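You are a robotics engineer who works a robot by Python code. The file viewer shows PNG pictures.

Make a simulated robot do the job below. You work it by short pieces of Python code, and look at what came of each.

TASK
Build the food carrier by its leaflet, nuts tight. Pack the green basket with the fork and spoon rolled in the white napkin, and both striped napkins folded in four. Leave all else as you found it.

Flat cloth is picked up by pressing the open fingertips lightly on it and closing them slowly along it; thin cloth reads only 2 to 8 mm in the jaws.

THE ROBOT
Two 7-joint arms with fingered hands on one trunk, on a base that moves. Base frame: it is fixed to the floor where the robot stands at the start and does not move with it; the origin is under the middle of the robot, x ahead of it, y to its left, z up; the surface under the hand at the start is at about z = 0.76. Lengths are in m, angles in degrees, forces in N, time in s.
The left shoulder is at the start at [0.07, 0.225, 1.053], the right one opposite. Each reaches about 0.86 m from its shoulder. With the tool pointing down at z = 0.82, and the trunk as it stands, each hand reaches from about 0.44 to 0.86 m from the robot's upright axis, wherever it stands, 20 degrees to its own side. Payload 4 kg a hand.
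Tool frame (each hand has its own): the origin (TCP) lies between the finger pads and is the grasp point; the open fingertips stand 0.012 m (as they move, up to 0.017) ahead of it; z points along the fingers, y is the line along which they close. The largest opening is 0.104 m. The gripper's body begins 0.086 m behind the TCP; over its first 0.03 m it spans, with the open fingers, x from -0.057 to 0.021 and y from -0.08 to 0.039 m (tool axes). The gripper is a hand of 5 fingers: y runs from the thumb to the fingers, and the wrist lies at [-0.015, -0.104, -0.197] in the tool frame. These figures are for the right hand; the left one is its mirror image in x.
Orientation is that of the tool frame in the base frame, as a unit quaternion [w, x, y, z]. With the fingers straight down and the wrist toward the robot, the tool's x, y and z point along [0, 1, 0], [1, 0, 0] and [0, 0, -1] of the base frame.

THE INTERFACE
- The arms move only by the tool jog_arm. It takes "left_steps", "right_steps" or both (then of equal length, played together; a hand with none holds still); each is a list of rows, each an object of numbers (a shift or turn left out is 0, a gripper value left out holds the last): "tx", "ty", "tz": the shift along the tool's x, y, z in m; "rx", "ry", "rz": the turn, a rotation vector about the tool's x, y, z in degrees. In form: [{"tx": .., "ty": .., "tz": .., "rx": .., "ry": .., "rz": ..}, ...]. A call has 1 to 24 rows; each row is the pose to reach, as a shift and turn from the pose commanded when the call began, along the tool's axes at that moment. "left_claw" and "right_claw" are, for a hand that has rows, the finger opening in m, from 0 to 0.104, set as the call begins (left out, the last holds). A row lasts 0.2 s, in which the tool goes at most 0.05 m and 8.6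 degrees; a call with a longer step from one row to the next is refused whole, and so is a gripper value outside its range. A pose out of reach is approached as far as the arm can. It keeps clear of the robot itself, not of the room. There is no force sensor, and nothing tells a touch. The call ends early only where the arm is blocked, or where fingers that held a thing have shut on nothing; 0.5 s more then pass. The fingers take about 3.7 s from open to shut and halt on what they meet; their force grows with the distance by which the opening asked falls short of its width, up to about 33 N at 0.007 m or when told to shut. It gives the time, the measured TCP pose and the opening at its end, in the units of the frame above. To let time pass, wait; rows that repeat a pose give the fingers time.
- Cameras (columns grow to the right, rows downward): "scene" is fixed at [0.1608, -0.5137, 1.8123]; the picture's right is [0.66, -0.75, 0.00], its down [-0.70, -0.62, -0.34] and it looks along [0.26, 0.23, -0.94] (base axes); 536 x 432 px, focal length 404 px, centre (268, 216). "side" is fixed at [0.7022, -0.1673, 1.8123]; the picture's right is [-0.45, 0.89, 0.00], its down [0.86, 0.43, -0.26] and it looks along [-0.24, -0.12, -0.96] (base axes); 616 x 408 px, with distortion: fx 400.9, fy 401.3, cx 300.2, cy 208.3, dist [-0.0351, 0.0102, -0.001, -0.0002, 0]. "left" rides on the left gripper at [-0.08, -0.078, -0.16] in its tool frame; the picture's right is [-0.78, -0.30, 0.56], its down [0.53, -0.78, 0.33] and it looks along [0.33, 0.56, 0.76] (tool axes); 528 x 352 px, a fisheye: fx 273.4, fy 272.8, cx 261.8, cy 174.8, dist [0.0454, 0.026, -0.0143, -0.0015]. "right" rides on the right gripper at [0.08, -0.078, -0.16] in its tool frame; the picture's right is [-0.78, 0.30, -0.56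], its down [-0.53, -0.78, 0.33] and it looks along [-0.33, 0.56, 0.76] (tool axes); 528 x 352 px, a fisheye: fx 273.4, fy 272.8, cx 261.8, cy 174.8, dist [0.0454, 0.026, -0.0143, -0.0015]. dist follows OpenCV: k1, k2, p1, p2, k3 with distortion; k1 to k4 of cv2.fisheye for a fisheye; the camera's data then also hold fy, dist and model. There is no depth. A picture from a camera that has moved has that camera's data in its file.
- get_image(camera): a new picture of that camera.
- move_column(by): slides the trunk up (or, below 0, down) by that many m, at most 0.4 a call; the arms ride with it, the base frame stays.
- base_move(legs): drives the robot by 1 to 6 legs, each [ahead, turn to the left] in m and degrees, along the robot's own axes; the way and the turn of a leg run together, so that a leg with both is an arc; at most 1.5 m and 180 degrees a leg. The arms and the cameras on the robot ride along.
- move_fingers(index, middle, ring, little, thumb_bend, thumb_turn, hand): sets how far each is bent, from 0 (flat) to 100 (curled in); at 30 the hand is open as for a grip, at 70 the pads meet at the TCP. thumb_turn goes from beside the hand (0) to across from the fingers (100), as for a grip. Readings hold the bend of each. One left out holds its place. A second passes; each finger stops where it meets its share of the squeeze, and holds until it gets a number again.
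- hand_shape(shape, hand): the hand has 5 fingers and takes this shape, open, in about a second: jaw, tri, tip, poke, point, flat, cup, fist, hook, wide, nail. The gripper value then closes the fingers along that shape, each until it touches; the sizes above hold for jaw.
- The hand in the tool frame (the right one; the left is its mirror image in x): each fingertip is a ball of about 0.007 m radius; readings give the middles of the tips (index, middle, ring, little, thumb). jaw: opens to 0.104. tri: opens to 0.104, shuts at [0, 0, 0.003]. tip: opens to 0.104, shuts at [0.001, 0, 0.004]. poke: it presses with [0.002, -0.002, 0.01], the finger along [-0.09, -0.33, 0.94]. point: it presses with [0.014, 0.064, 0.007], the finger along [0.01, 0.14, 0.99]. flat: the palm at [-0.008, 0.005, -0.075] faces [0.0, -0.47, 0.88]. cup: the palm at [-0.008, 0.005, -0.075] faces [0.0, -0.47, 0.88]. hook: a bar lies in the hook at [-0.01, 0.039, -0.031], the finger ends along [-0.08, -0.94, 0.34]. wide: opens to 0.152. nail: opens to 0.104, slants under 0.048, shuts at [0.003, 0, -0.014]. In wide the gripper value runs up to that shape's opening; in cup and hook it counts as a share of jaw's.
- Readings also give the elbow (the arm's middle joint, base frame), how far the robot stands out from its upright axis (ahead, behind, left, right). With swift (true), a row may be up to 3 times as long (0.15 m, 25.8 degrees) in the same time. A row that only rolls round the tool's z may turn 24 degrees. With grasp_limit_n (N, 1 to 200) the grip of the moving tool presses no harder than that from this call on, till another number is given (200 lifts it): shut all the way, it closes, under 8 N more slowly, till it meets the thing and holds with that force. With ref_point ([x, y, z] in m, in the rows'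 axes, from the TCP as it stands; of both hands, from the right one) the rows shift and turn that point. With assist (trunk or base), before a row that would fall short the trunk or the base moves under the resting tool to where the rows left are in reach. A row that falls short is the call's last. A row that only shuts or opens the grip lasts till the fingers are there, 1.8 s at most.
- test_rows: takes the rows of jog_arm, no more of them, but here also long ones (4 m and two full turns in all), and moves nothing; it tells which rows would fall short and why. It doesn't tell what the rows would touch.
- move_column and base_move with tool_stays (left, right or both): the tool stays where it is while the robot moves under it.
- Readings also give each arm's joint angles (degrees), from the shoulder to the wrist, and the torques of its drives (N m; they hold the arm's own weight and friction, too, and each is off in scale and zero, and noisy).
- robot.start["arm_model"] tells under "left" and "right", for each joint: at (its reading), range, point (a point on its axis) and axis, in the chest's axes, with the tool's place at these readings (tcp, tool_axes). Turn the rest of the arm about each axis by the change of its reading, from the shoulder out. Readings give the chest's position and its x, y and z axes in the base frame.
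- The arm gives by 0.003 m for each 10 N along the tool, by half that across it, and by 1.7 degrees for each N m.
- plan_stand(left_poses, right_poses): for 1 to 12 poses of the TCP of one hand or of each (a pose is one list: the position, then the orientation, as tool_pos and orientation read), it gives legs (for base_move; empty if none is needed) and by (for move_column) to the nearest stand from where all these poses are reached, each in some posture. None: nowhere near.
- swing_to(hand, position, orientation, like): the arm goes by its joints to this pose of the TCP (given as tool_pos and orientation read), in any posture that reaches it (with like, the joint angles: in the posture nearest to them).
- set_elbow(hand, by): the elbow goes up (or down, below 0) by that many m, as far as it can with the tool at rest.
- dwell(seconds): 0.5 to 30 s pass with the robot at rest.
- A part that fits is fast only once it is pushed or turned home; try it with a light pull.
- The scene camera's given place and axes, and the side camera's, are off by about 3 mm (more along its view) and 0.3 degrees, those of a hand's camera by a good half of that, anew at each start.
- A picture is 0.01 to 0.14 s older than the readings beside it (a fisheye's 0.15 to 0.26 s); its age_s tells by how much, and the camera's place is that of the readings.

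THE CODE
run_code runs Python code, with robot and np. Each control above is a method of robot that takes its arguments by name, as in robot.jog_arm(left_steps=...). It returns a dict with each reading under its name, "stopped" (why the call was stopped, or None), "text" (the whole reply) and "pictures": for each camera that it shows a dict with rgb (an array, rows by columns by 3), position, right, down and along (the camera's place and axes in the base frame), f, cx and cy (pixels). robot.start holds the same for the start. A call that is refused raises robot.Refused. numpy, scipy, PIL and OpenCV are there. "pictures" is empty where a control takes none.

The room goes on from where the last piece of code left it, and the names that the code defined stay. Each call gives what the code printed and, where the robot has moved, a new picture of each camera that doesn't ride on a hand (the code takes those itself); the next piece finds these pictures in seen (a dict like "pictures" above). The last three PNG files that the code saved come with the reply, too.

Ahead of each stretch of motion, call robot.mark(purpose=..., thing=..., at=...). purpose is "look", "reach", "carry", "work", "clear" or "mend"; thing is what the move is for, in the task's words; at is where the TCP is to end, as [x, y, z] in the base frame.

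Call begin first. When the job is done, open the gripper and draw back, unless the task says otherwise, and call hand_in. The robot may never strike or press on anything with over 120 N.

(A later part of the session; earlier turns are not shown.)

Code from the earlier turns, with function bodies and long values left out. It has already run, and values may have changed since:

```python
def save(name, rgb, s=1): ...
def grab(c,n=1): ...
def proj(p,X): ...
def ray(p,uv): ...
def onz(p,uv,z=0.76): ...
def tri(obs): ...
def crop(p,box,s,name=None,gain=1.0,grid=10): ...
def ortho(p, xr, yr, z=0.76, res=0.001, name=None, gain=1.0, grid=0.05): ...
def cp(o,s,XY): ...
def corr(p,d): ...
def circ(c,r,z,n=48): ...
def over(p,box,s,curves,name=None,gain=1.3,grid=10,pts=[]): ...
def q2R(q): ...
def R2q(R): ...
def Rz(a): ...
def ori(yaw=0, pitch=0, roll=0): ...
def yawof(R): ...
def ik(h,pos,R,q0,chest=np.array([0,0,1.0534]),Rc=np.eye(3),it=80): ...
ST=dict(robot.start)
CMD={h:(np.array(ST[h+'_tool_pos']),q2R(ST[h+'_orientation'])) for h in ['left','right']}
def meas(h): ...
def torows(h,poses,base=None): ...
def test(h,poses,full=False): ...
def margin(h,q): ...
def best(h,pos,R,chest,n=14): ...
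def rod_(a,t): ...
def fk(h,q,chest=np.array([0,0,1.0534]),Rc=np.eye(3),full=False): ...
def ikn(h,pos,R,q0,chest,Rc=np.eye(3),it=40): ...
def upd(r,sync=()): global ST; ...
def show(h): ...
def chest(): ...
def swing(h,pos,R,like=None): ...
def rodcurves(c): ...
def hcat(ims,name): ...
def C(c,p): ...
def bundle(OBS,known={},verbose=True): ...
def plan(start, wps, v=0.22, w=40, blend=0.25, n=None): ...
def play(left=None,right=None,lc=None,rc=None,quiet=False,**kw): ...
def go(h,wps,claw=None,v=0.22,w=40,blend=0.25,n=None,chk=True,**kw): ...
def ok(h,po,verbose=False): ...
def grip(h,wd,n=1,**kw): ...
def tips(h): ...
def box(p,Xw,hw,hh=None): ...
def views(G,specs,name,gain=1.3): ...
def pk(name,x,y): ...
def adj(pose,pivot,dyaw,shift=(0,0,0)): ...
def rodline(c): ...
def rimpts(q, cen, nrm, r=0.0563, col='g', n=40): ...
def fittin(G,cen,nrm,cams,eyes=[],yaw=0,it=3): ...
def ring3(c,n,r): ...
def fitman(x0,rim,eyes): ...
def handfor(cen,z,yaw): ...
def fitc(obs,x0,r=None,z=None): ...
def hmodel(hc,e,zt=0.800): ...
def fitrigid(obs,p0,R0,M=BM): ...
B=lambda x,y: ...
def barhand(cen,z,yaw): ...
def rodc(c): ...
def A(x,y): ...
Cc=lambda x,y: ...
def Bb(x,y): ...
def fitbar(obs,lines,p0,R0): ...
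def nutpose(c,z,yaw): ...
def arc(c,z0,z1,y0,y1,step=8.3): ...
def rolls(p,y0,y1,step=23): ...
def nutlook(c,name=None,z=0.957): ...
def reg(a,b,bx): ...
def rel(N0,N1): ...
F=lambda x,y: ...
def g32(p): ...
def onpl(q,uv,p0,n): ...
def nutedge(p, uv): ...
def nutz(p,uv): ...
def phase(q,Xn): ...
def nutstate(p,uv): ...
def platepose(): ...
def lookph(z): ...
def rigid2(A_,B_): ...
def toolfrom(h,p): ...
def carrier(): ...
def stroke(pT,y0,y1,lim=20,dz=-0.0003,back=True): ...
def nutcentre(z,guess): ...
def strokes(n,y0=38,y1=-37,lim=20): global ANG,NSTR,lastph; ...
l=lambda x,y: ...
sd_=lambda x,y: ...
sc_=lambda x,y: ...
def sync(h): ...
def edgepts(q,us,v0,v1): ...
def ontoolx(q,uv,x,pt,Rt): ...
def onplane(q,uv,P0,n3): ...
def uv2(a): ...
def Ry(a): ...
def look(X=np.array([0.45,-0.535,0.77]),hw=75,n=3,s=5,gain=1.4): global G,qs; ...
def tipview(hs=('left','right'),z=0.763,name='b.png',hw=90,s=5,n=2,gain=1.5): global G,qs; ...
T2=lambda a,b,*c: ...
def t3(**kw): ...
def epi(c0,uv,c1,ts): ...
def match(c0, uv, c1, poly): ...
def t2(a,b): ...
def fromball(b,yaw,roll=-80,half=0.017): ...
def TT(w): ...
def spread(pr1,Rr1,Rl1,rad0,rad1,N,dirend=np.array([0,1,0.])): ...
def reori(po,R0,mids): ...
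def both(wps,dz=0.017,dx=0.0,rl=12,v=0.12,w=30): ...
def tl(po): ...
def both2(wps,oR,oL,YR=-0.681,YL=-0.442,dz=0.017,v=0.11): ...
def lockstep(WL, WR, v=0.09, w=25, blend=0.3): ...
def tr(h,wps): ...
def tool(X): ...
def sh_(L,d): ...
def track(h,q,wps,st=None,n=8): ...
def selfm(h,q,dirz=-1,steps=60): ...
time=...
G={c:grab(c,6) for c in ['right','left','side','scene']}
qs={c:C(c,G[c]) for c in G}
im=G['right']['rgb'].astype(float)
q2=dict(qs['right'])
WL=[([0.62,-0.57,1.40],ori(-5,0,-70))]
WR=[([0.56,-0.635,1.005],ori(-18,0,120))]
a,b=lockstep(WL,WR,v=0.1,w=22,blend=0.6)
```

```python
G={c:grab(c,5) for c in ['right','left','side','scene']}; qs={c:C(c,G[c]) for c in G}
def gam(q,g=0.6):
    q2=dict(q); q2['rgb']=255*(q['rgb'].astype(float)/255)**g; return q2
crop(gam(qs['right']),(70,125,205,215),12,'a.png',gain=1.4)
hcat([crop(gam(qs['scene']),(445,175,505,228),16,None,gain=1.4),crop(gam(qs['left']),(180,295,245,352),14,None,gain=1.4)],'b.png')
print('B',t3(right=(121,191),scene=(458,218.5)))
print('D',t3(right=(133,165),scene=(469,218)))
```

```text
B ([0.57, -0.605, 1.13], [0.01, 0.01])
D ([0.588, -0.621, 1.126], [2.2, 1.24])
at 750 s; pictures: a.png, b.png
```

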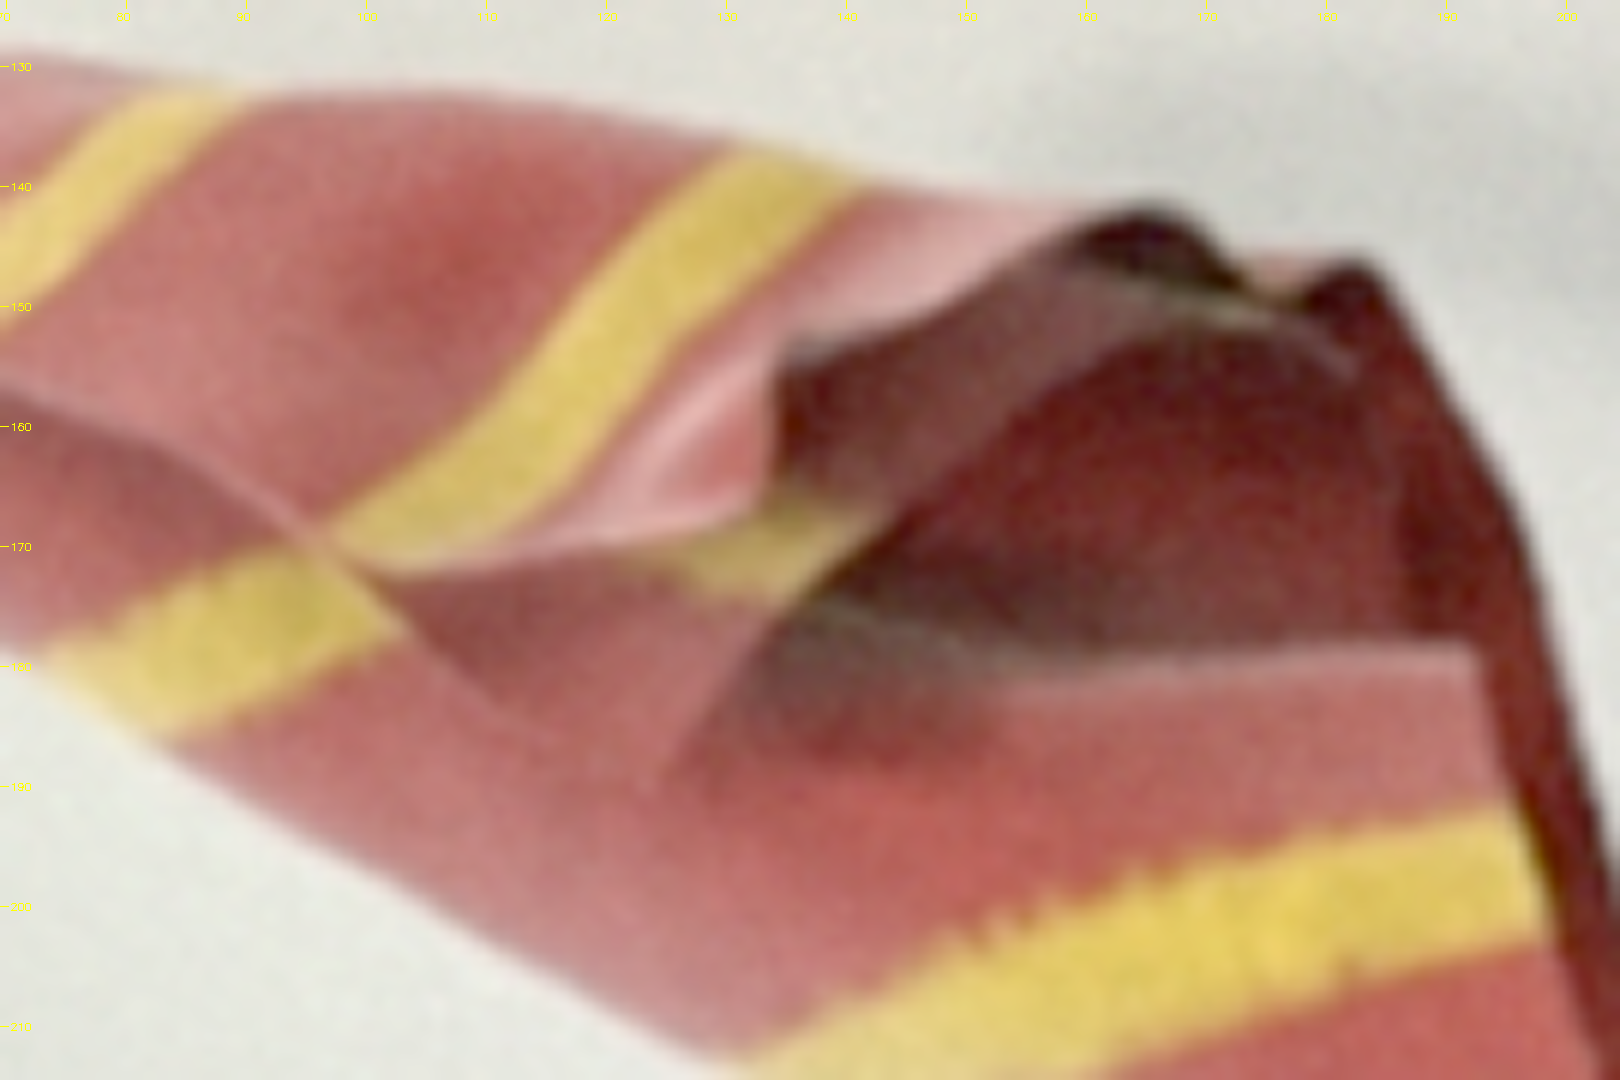

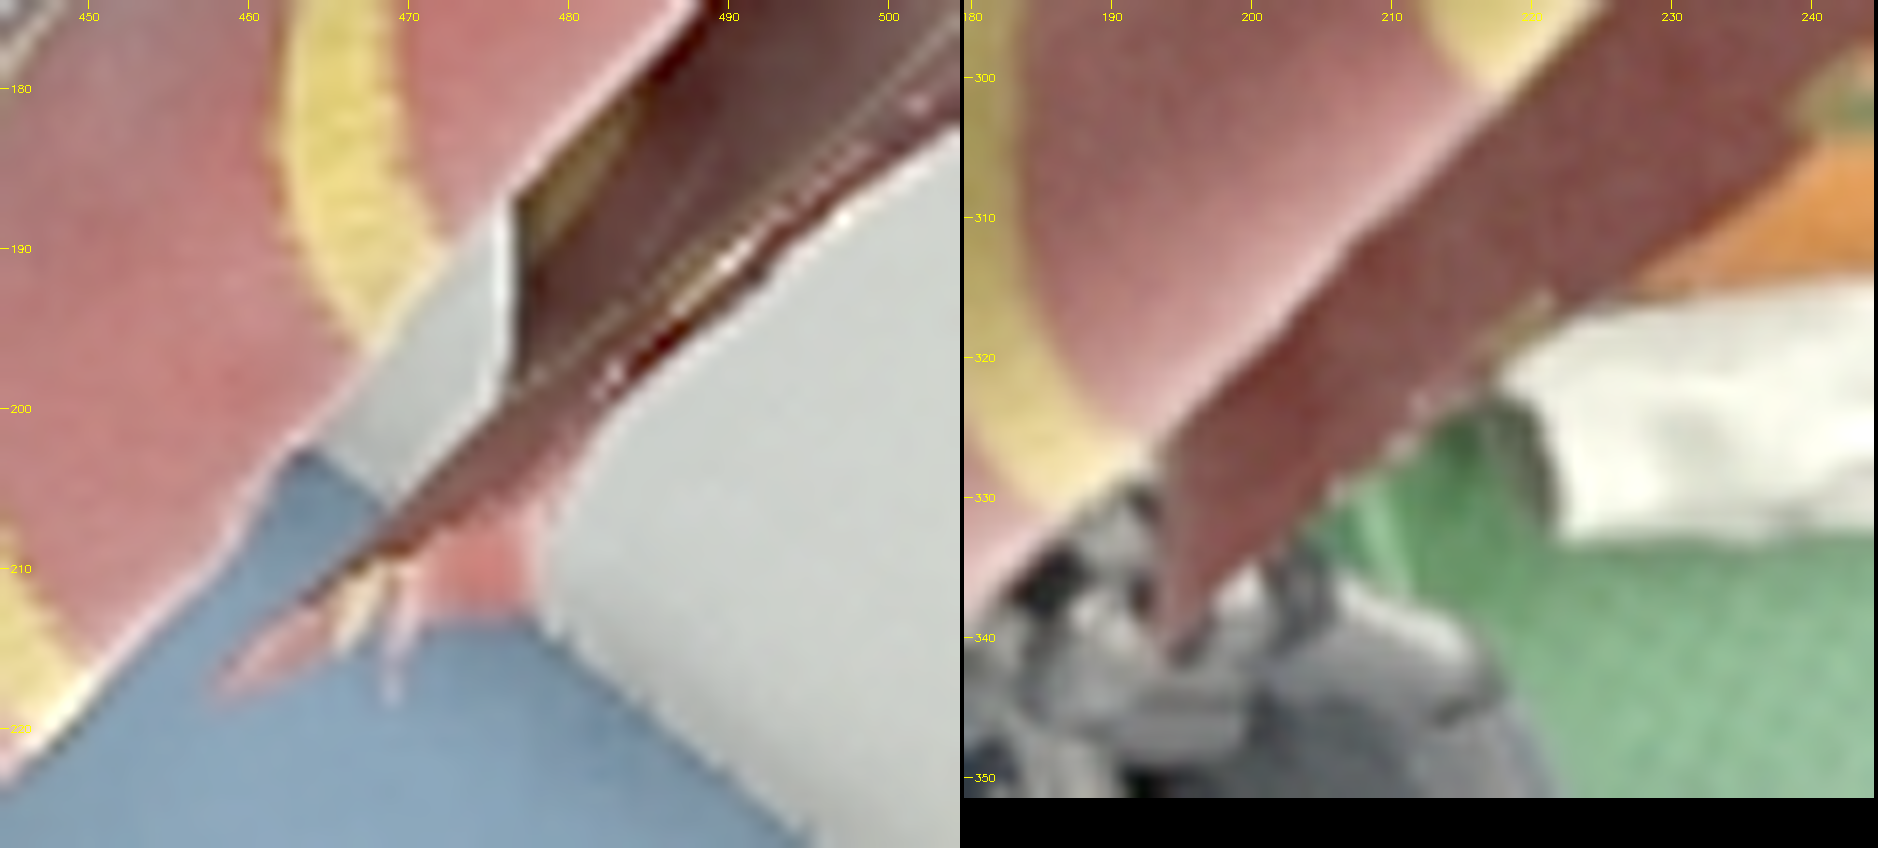

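```python
print('s1 on BC',t3(right=(139,171),scene=(466.5,215)))
print('AD s5',t3(right=(103,171.5),scene=(482,198)),match('right',(103,171.5),'scene',[(470,210),(490,193)]))
WL=[([0.62,-0.57,1.40],ori(22,0,-70)),([0.62,-0.57,1.40],ori(50,0,-70))]
WR=[([0.58,-0.67,1.06],ori(-24,0,118)),([0.603,-0.675,1.122],ori(-30,0,115))]
print(tr('left',WL)); print(tr('right',WR+[([0.63,-0.628,1.147],ori(-30,0,115))]))
a,b=lockstep(WL,WR,v=0.1,w=22,blend=0.6)
if ok('left',a) and ok('right',b):
    robot.mark(purpose='reach',thing='red striped napkin',at=[0.63,-0.628,1.147])
    play(left=a,right=b,rc=0.013)
    time.sleep(2.5)
    look([0.62,-0.64,1.14],60,3,6)
    crop(gam(qs['right'],0.75),(120,150,300,300),9,'c.png',gain=1.5)
```

```text
s1 on BC ([0.591, -0.614, 1.122], [1.03, 0.59])
AD s5 ([0.595, -0.602, 1.175], [7.84, 5.39]) (array([ 0.5812, -0.6081,  1.1602]), 0.19, array([471. , 209.1]))
every row is in reach
every row is in reach
Traceback (most recent call last):
  File "code293", line 9, in <module>
    play(left=a,right=b,rc=0.013)
    ~~~~^^^^^^^^^^^^^^^^^^^^^^^^^
  File "code18", line 27, in play
    r=upd(robot.jog_arm(**a,**kw))
          ~~~~~~~~~~~~~^^^^^^^^^^
Refused: row 1 steps farther than a row can; nothing moved
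at 750 s; pictures: scene, side
```

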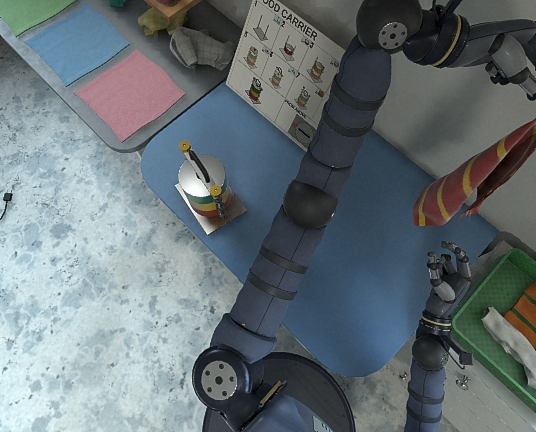

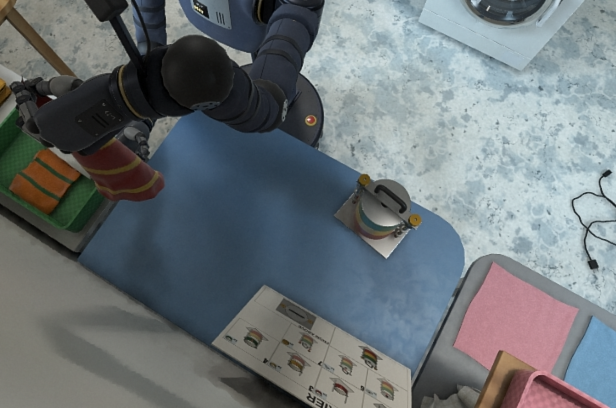

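```python
WL=[([0.62,-0.57,1.40],ori(60,0,-70))]
WR=[([0.585,-0.67,1.06],ori(-25,0,118)),([0.609,-0.668,1.118],ori(-32,0,115))]
a=plan(CMD['left'],WL,w=24,blend=0.6); b=plan(CMD['right'],WR,v=0.08,blend=0.5,n=len(a))
if ok('left',a) and ok('right',b):
    robot.mark(purpose='reach',thing='red striped napkin',at=[0.637,-0.622,1.135])
    play(left=a,right=b,rc=0.013)
    time.sleep(2.5)
    look([0.62,-0.64,1.14],60,3,6)
    crop(gam(qs['right'],0.75),(120,150,300,300),9,'c.png',gain=1.5)
```

```text
left t=753.6 [ 0.6207 -0.5695  1.3991] yaw 59.9 z [ 0.812 -0.471 -0.344] err mm [ 0.7  0.5 -0.9] deg [ 0.1  0.1 -0.1] w 0.0 q [111, 17, -36, 83, 23, -112, 111] stop None
right t=753.6 [ 0.609  -0.6678  1.1179] yaw -32.1 z [0.481 0.766 0.426] err mm [ 0.   0.2 -0.1] deg [ 0.2 -0.1 -0.1] w 0.0143 q [39, 3, -39, 111, -25, -40, 147] stop None
b.png [('scene', (416, 149, 536, 269), 6, 0), ('side', (26, 93, 146, 213), 6, 724)]
at 754 s; pictures: scene, side, a.png, b.png, c.png
```

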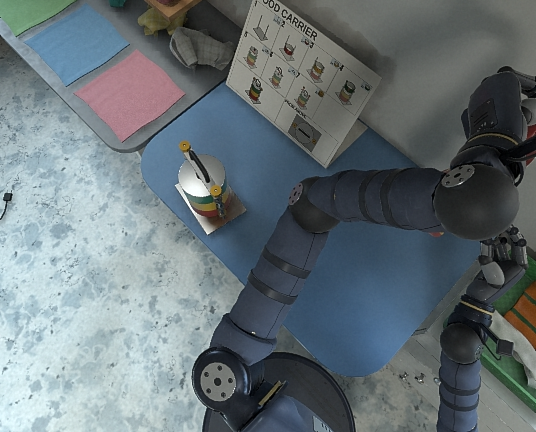

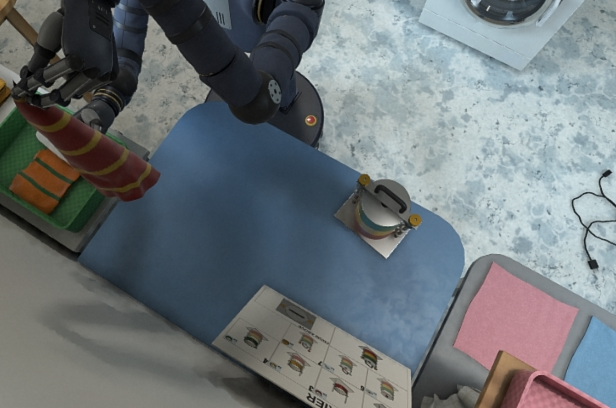

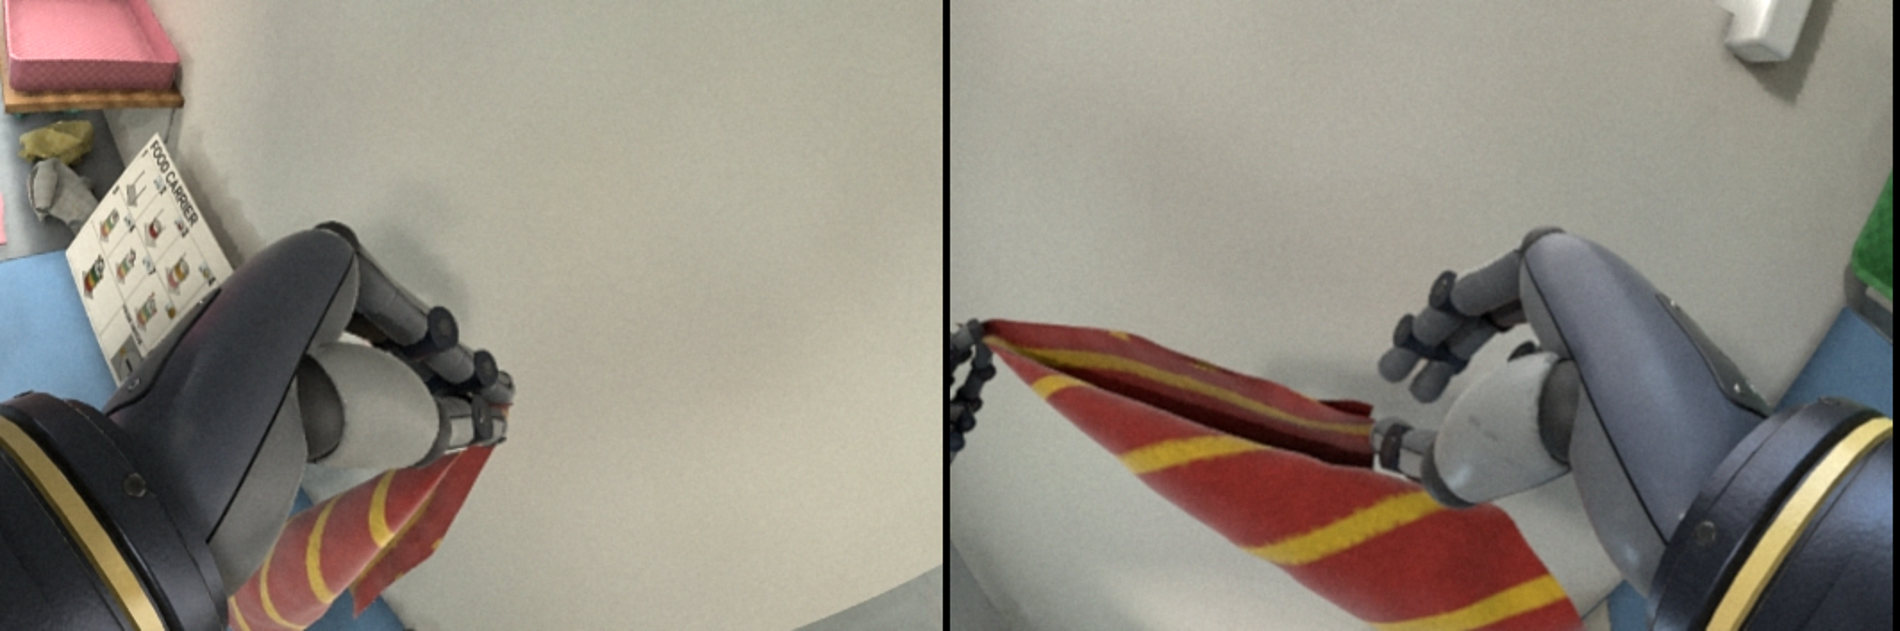

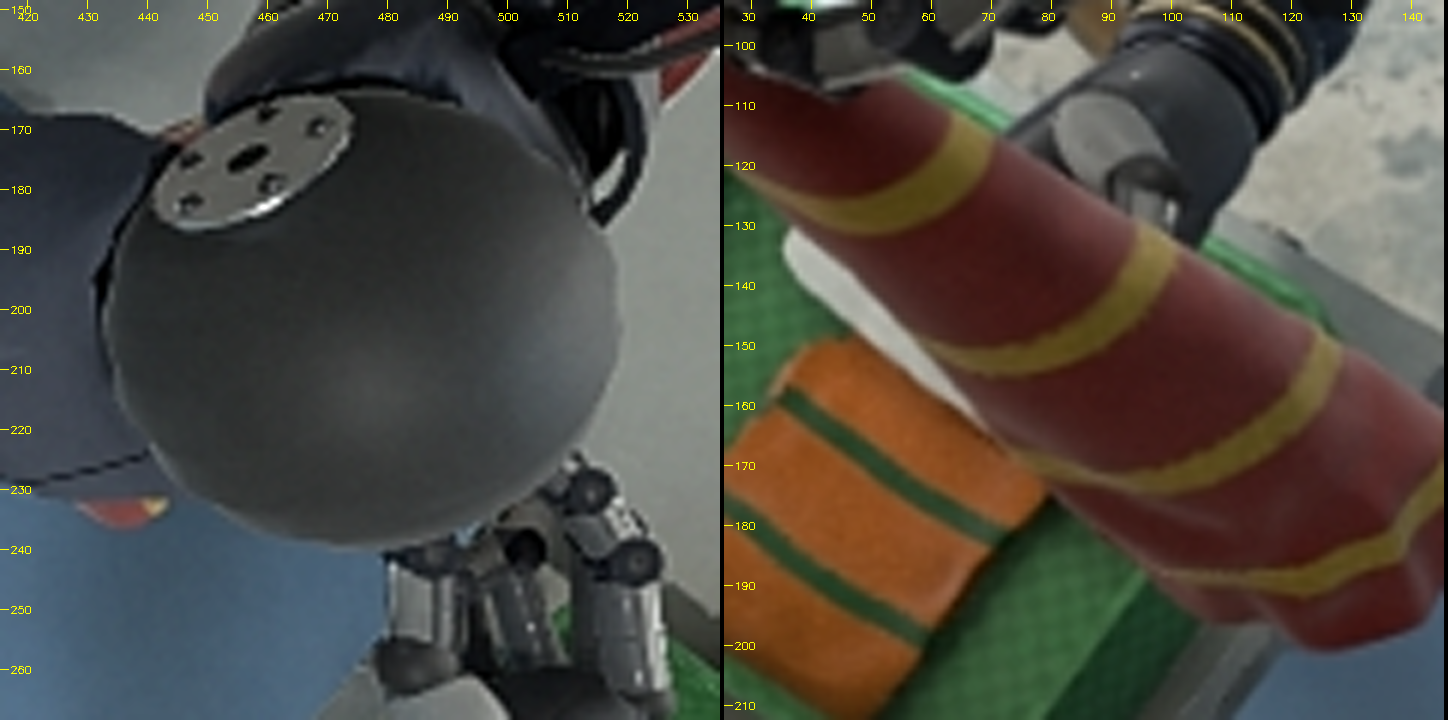

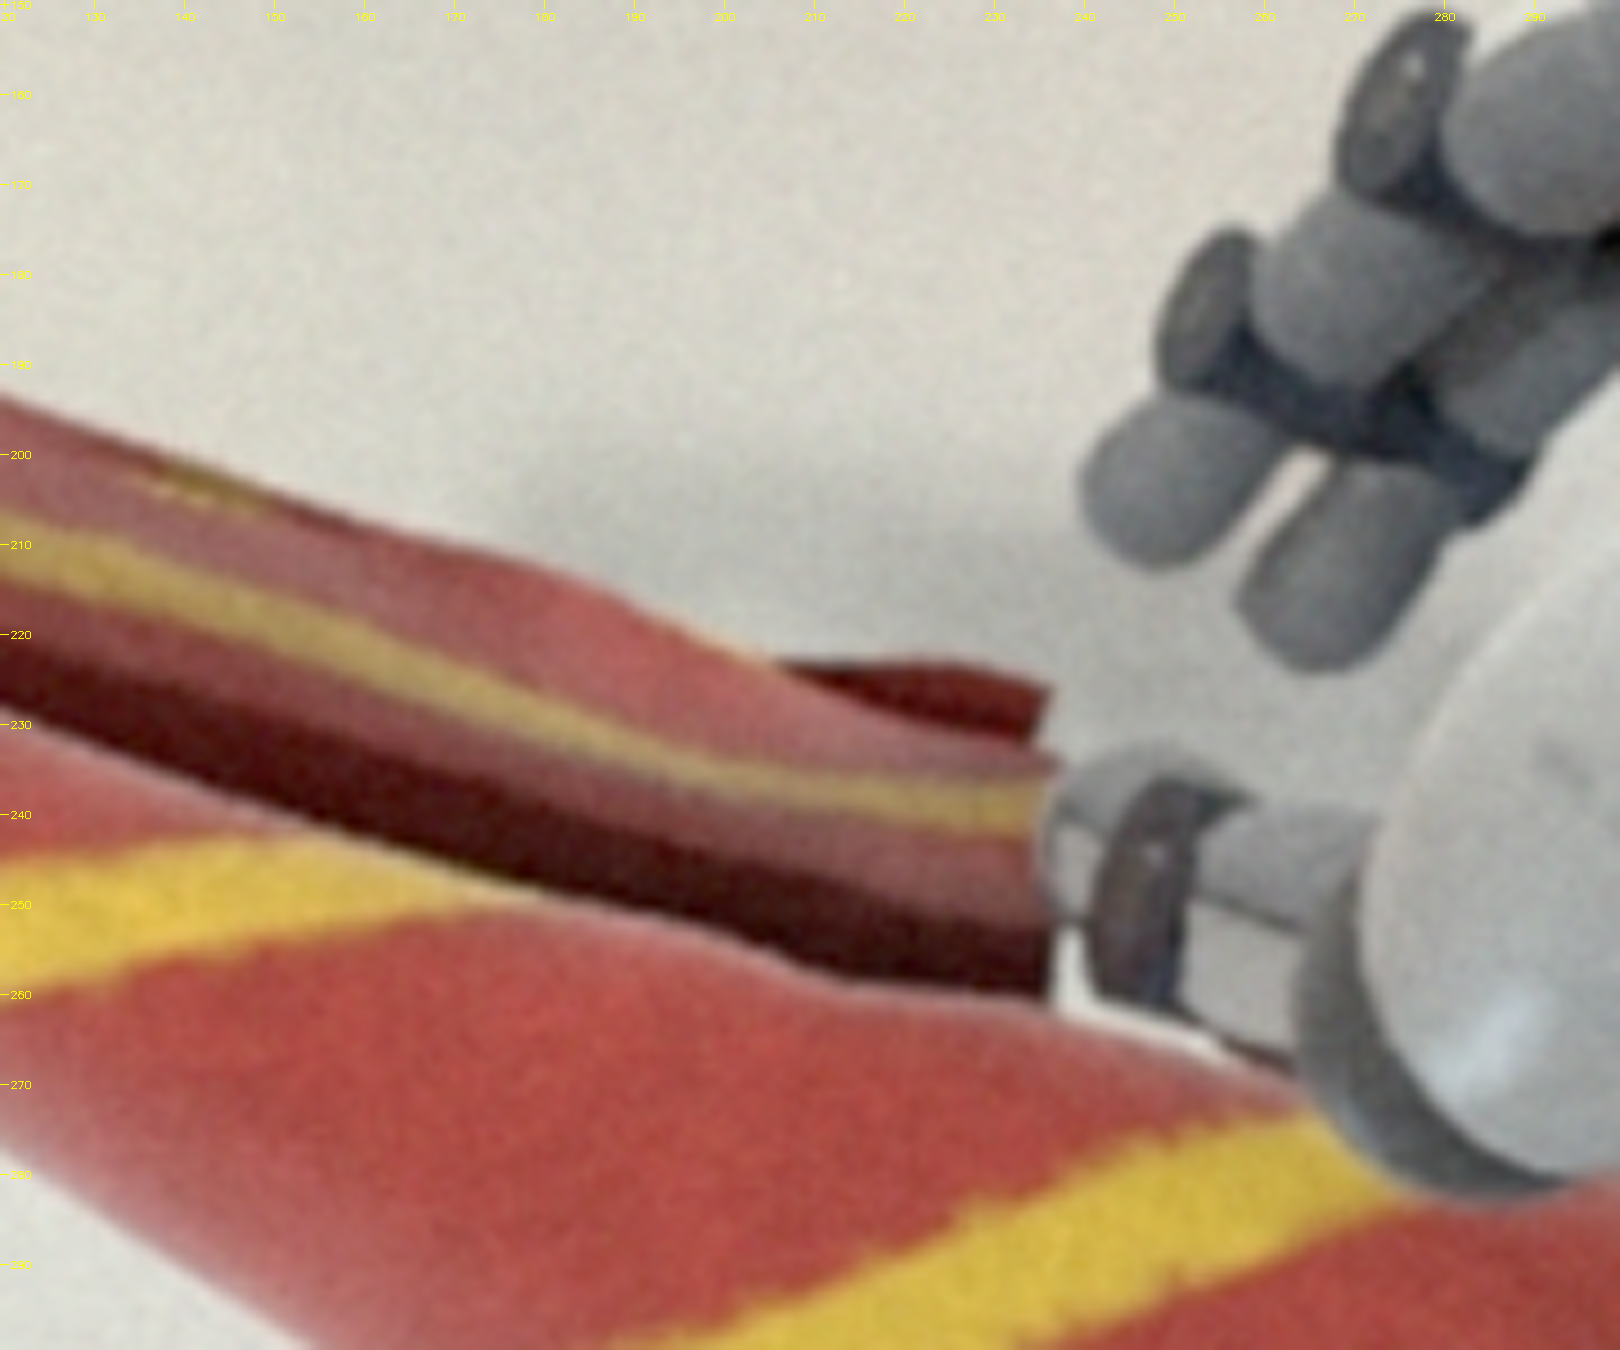

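```python
G={c:grab(c,4) for c in ['right','left','side','scene']}; qs={c:C(c,G[c]) for c in G}
crop(gam(qs['left']),(180,300,245,352),16,'a.png',gain=1.3)
crop(gam(qs['right']),(180,195,270,270),14,'b.png',gain=1.3)
print(t3(right=(237,234),left=(198,343)))
print(np.round(tips('right'),4), proj(qs['right'],tips('right')[[0,1,4]]), np.round(ST['right_fingertips'],4))
```

```text
([0.634, -0.635, 1.128], [1.06, 0.62])
[[ 0.6212 -0.6755  1.1281]
 [ 0.6244 -0.669   1.1113]
 [ 0.5823 -0.6969  1.0718]
 [ 0.5804 -0.6979  1.0595]
 [ 0.5986 -0.6585  1.1195]] [[246.9235 201.3949]
 [266.2659 213.9883]
 [245.2227 240.5558]] [[ 0.0093  0.0144  0.0043]
 [-0.009   0.0137  0.0037]
 [-0.0251 -0.0071 -0.0548]
 [-0.0355 -0.0082 -0.0617]
 [ 0.0004 -0.0138  0.0028]]
at 754 s; pictures: a.png, b.png
```

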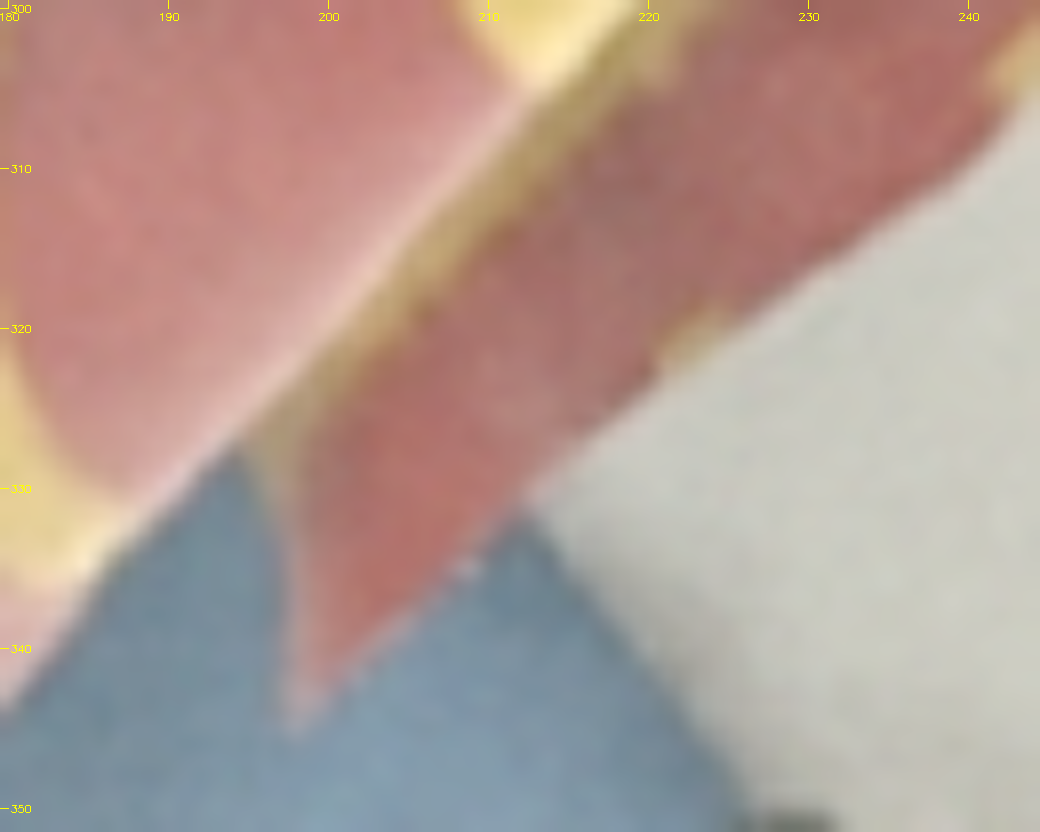

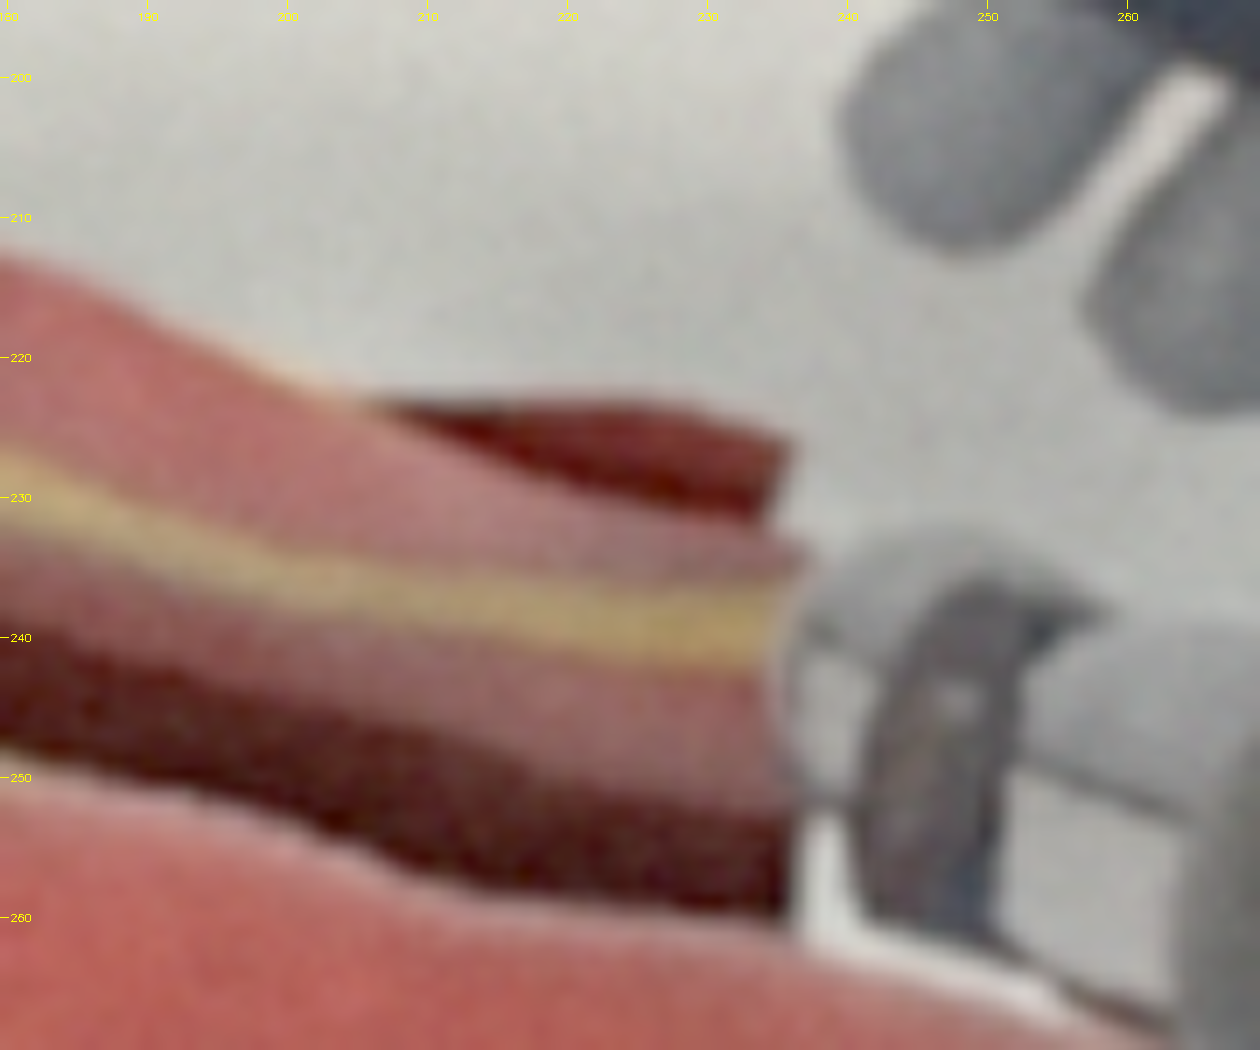

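```python
print(t3(right=(236,238.5),left=(197,330)))
RB=ori(-32,0,115)
robot.mark(purpose='reach',thing='red striped napkin',at=[0.6425,-0.6267,1.136])
go('right',[([0.6425,-0.6267,1.136],RB)],v=0.045,blend=0.4)
G={c:grab(c,2) for c in ['right','left']}; qs={c:C(c,G[c]) for c in G}
hcat([crop(gam(qs['right']),(180,180,290,280),10,None,gain=1.3),crop(gam(qs['left']),(170,290,245,352),11,None,gain=1.3)],'a.png')
```

```text
([0.646, -0.62, 1.128], [0.92, 0.57])
right t=756.5 [ 0.6425 -0.6266  1.1355] yaw -32.1 z [0.481 0.766 0.426] err mm [ 0.   0.1 -0.5] deg [ 0.2 -0.1 -0.1] w 0.0143 q [48, -2, -43, 100, -29, -40, 155] stop None
at 757 s; pictures: scene, side, a.png
```

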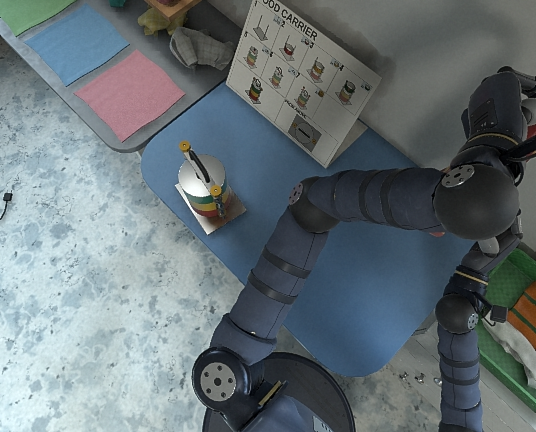

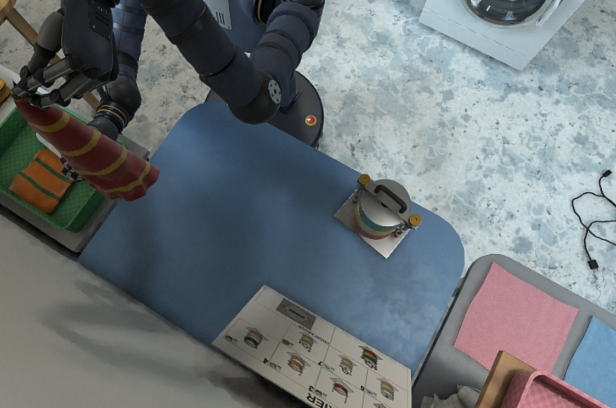

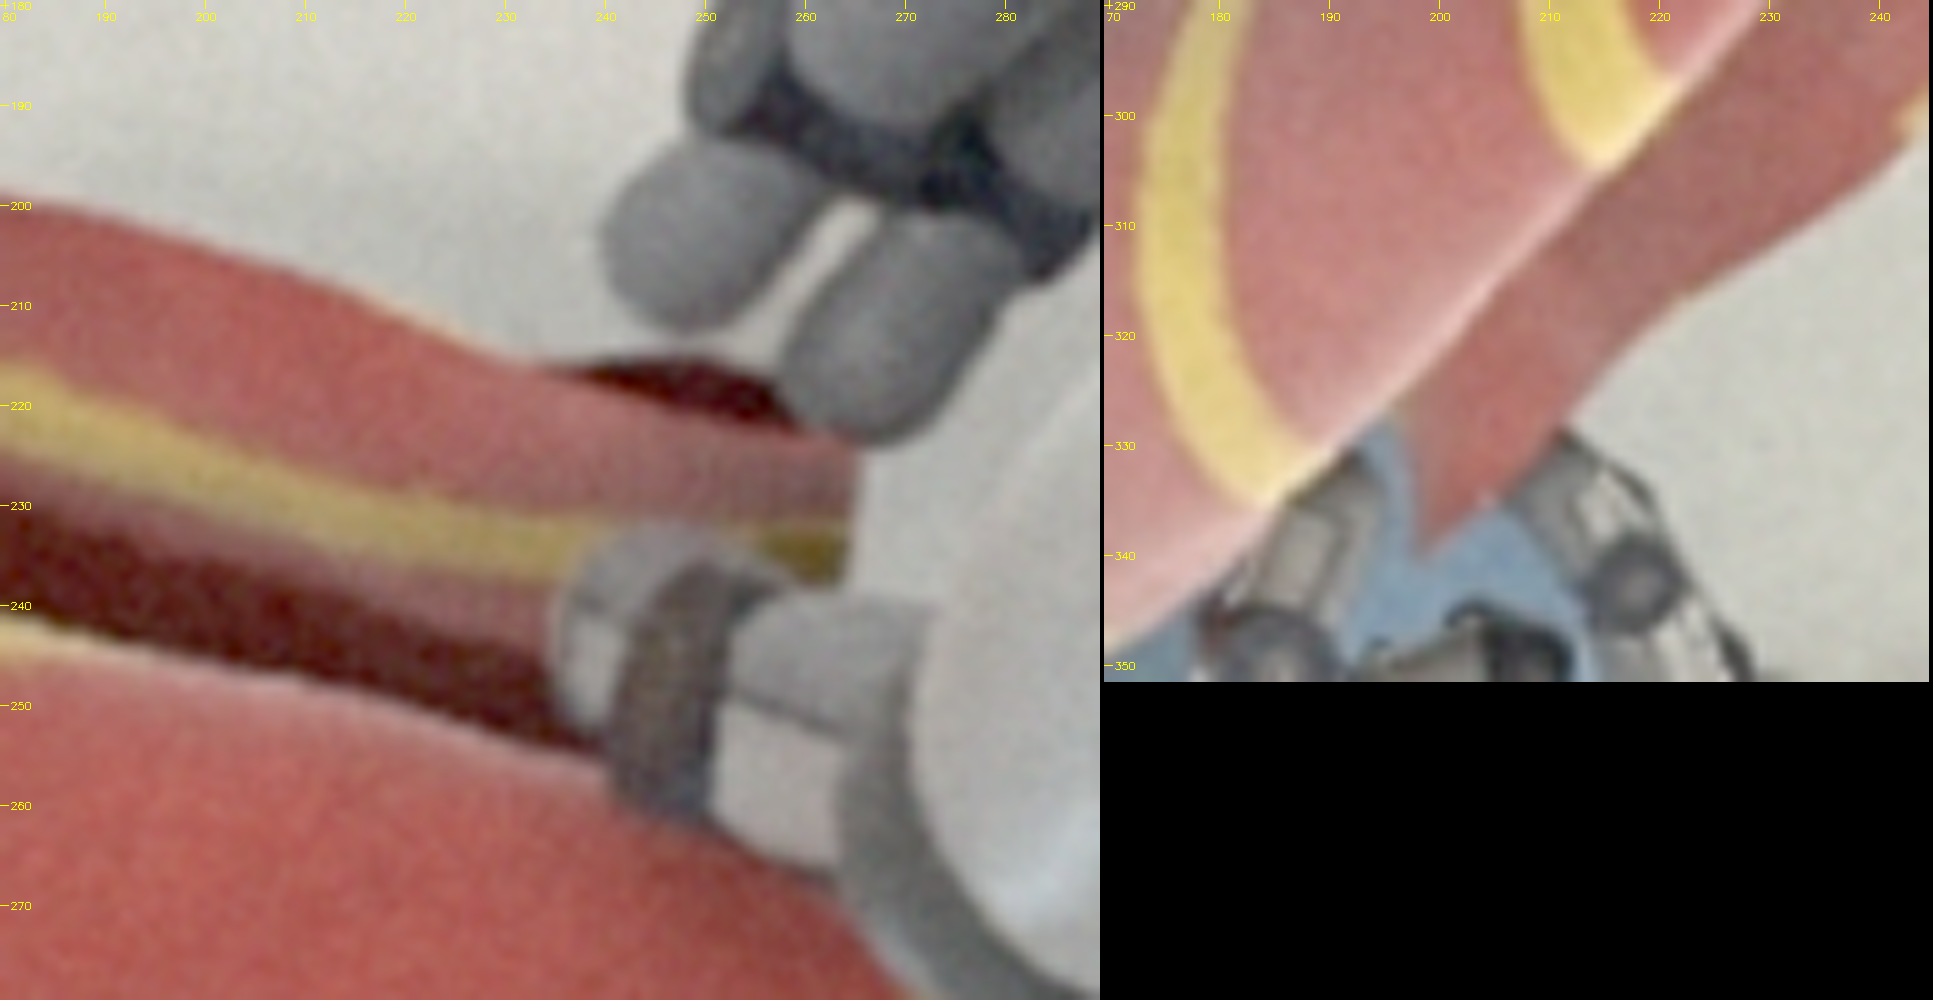

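```python
G={c:grab(c,2) for c in ['right','left']}; qs={c:C(c,G[c]) for c in G}
hcat([crop(gam(qs['right']),(200,190,290,270),11,None,gain=1.3),crop(gam(qs['left']),(175,305,235,352),16,None,gain=1.3)],'a.png')
p,R=meas('right')
for nm,r_,l_ in [('B',(265.5,224),(198.5,341)),('s1',(264.5,232),(197,328))]:
    P,e=tri([(qs['right'],r_),(qs['left'],l_)]); print(nm,np.round(P,4),e,np.round((P-p)@R*1000,1))
print(proj(qs['left'],tips('right')[[0,1,4]]))
```

```text
B [ 0.6365 -0.634   1.1282] [1.06, 0.49] [ -2.5  -1.2 -11.7]
s1 [ 0.6494 -0.6184  1.1259] [1.11, 0.56] [-13.2   1.5   5.5]
[[210.9043 331.2966]
 [205.0134 328.7305]
 [190.5633 333.1845]]
at 757 s; pictures: a.png
```

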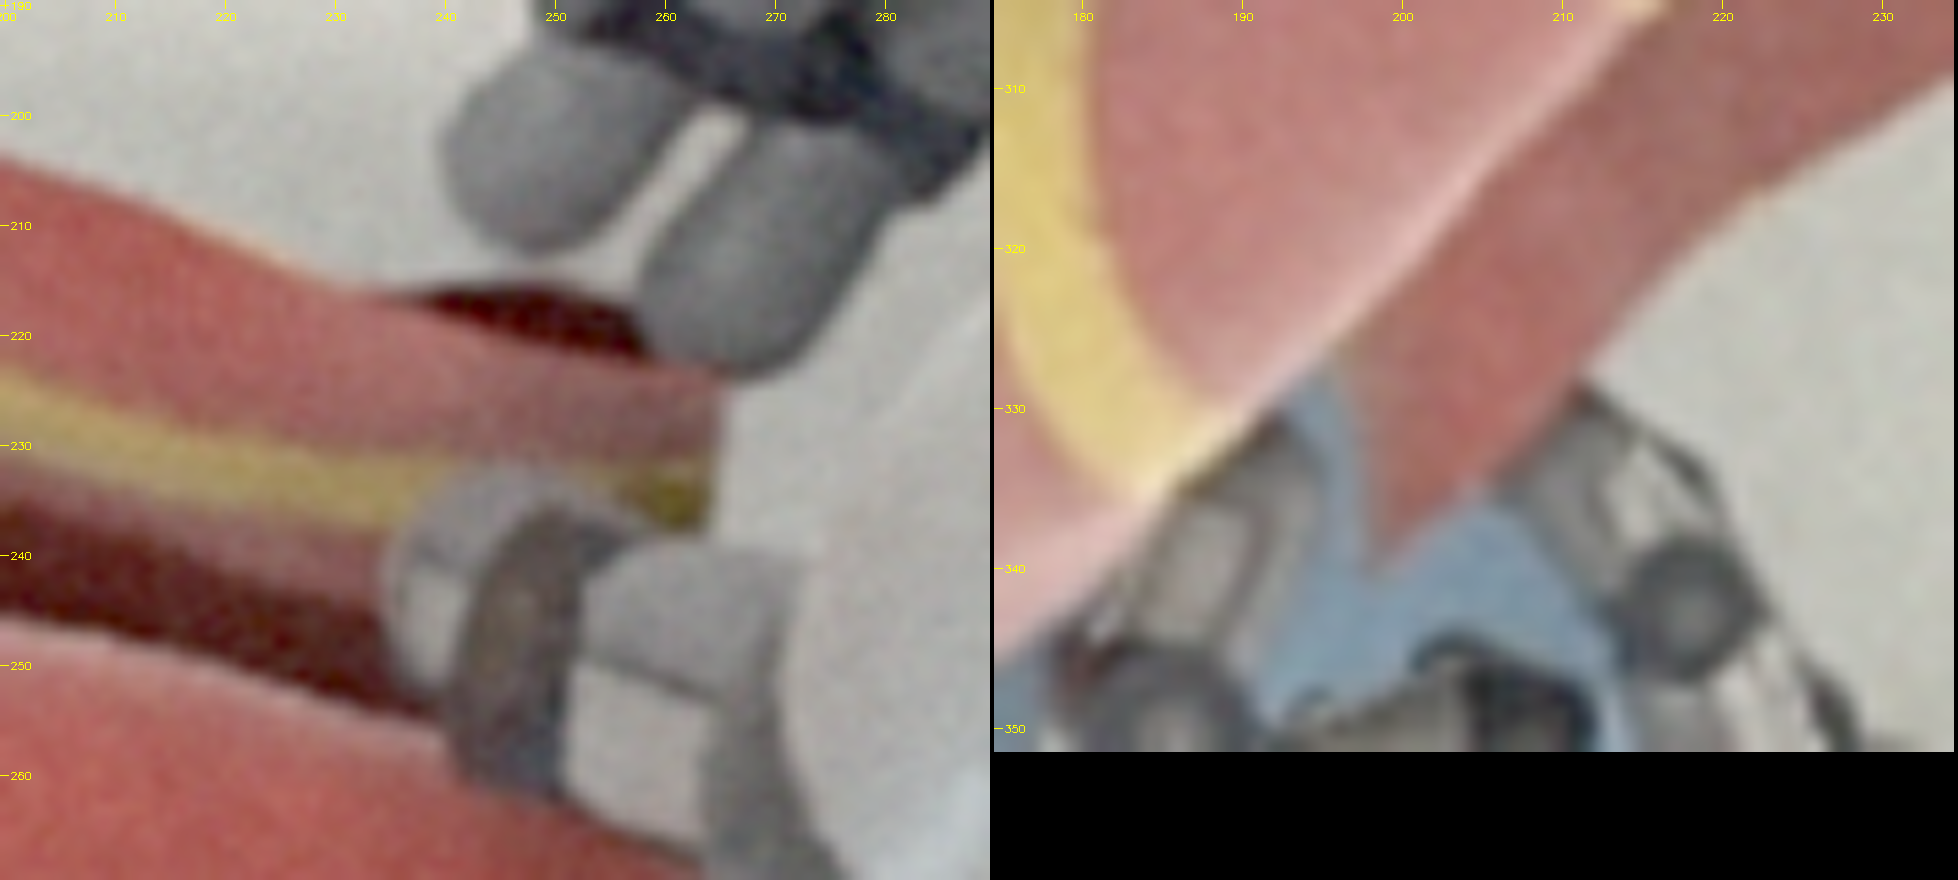

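```python
robot.mark(purpose='work',thing='red striped napkin',at=[0.6435,-0.625,1.137])
p=CMD['right'][0]+0.002*RB[:,2]
play(right=[(p,RB)]*5,rc=0.0,grasp_limit_n=14)
print(np.round(ST['right_fingertips'],4))
G={c:grab(c,2) for c in ['right','left']}; qs={c:C(c,G[c]) for c in G}
hcat([crop(gam(qs['right']),(200,190,290,270),11,None,gain=1.3),crop(gam(qs['left']),(175,305,235,352),16,None,gain=1.3)],'a.png')
```

```text
right t=758.3 [ 0.6434 -0.6248  1.1364] yaw -32.0 z [0.48  0.768 0.425] err mm [-0.1  0.4 -0.4] deg [ 0.1 -0.1 -0. ] w 0.0 q [48, -2, -43, 100, -29, -40, 154] stop None
[[ 0.0106  0.0015  0.0037]
 [-0.0102 -0.0011  0.0038]
 [-0.0252 -0.0073 -0.0573]
 [-0.0358 -0.0078 -0.0637]
 [-0.0008 -0.0065  0.003 ]]
at 759 s; pictures: scene, side, a.png
```

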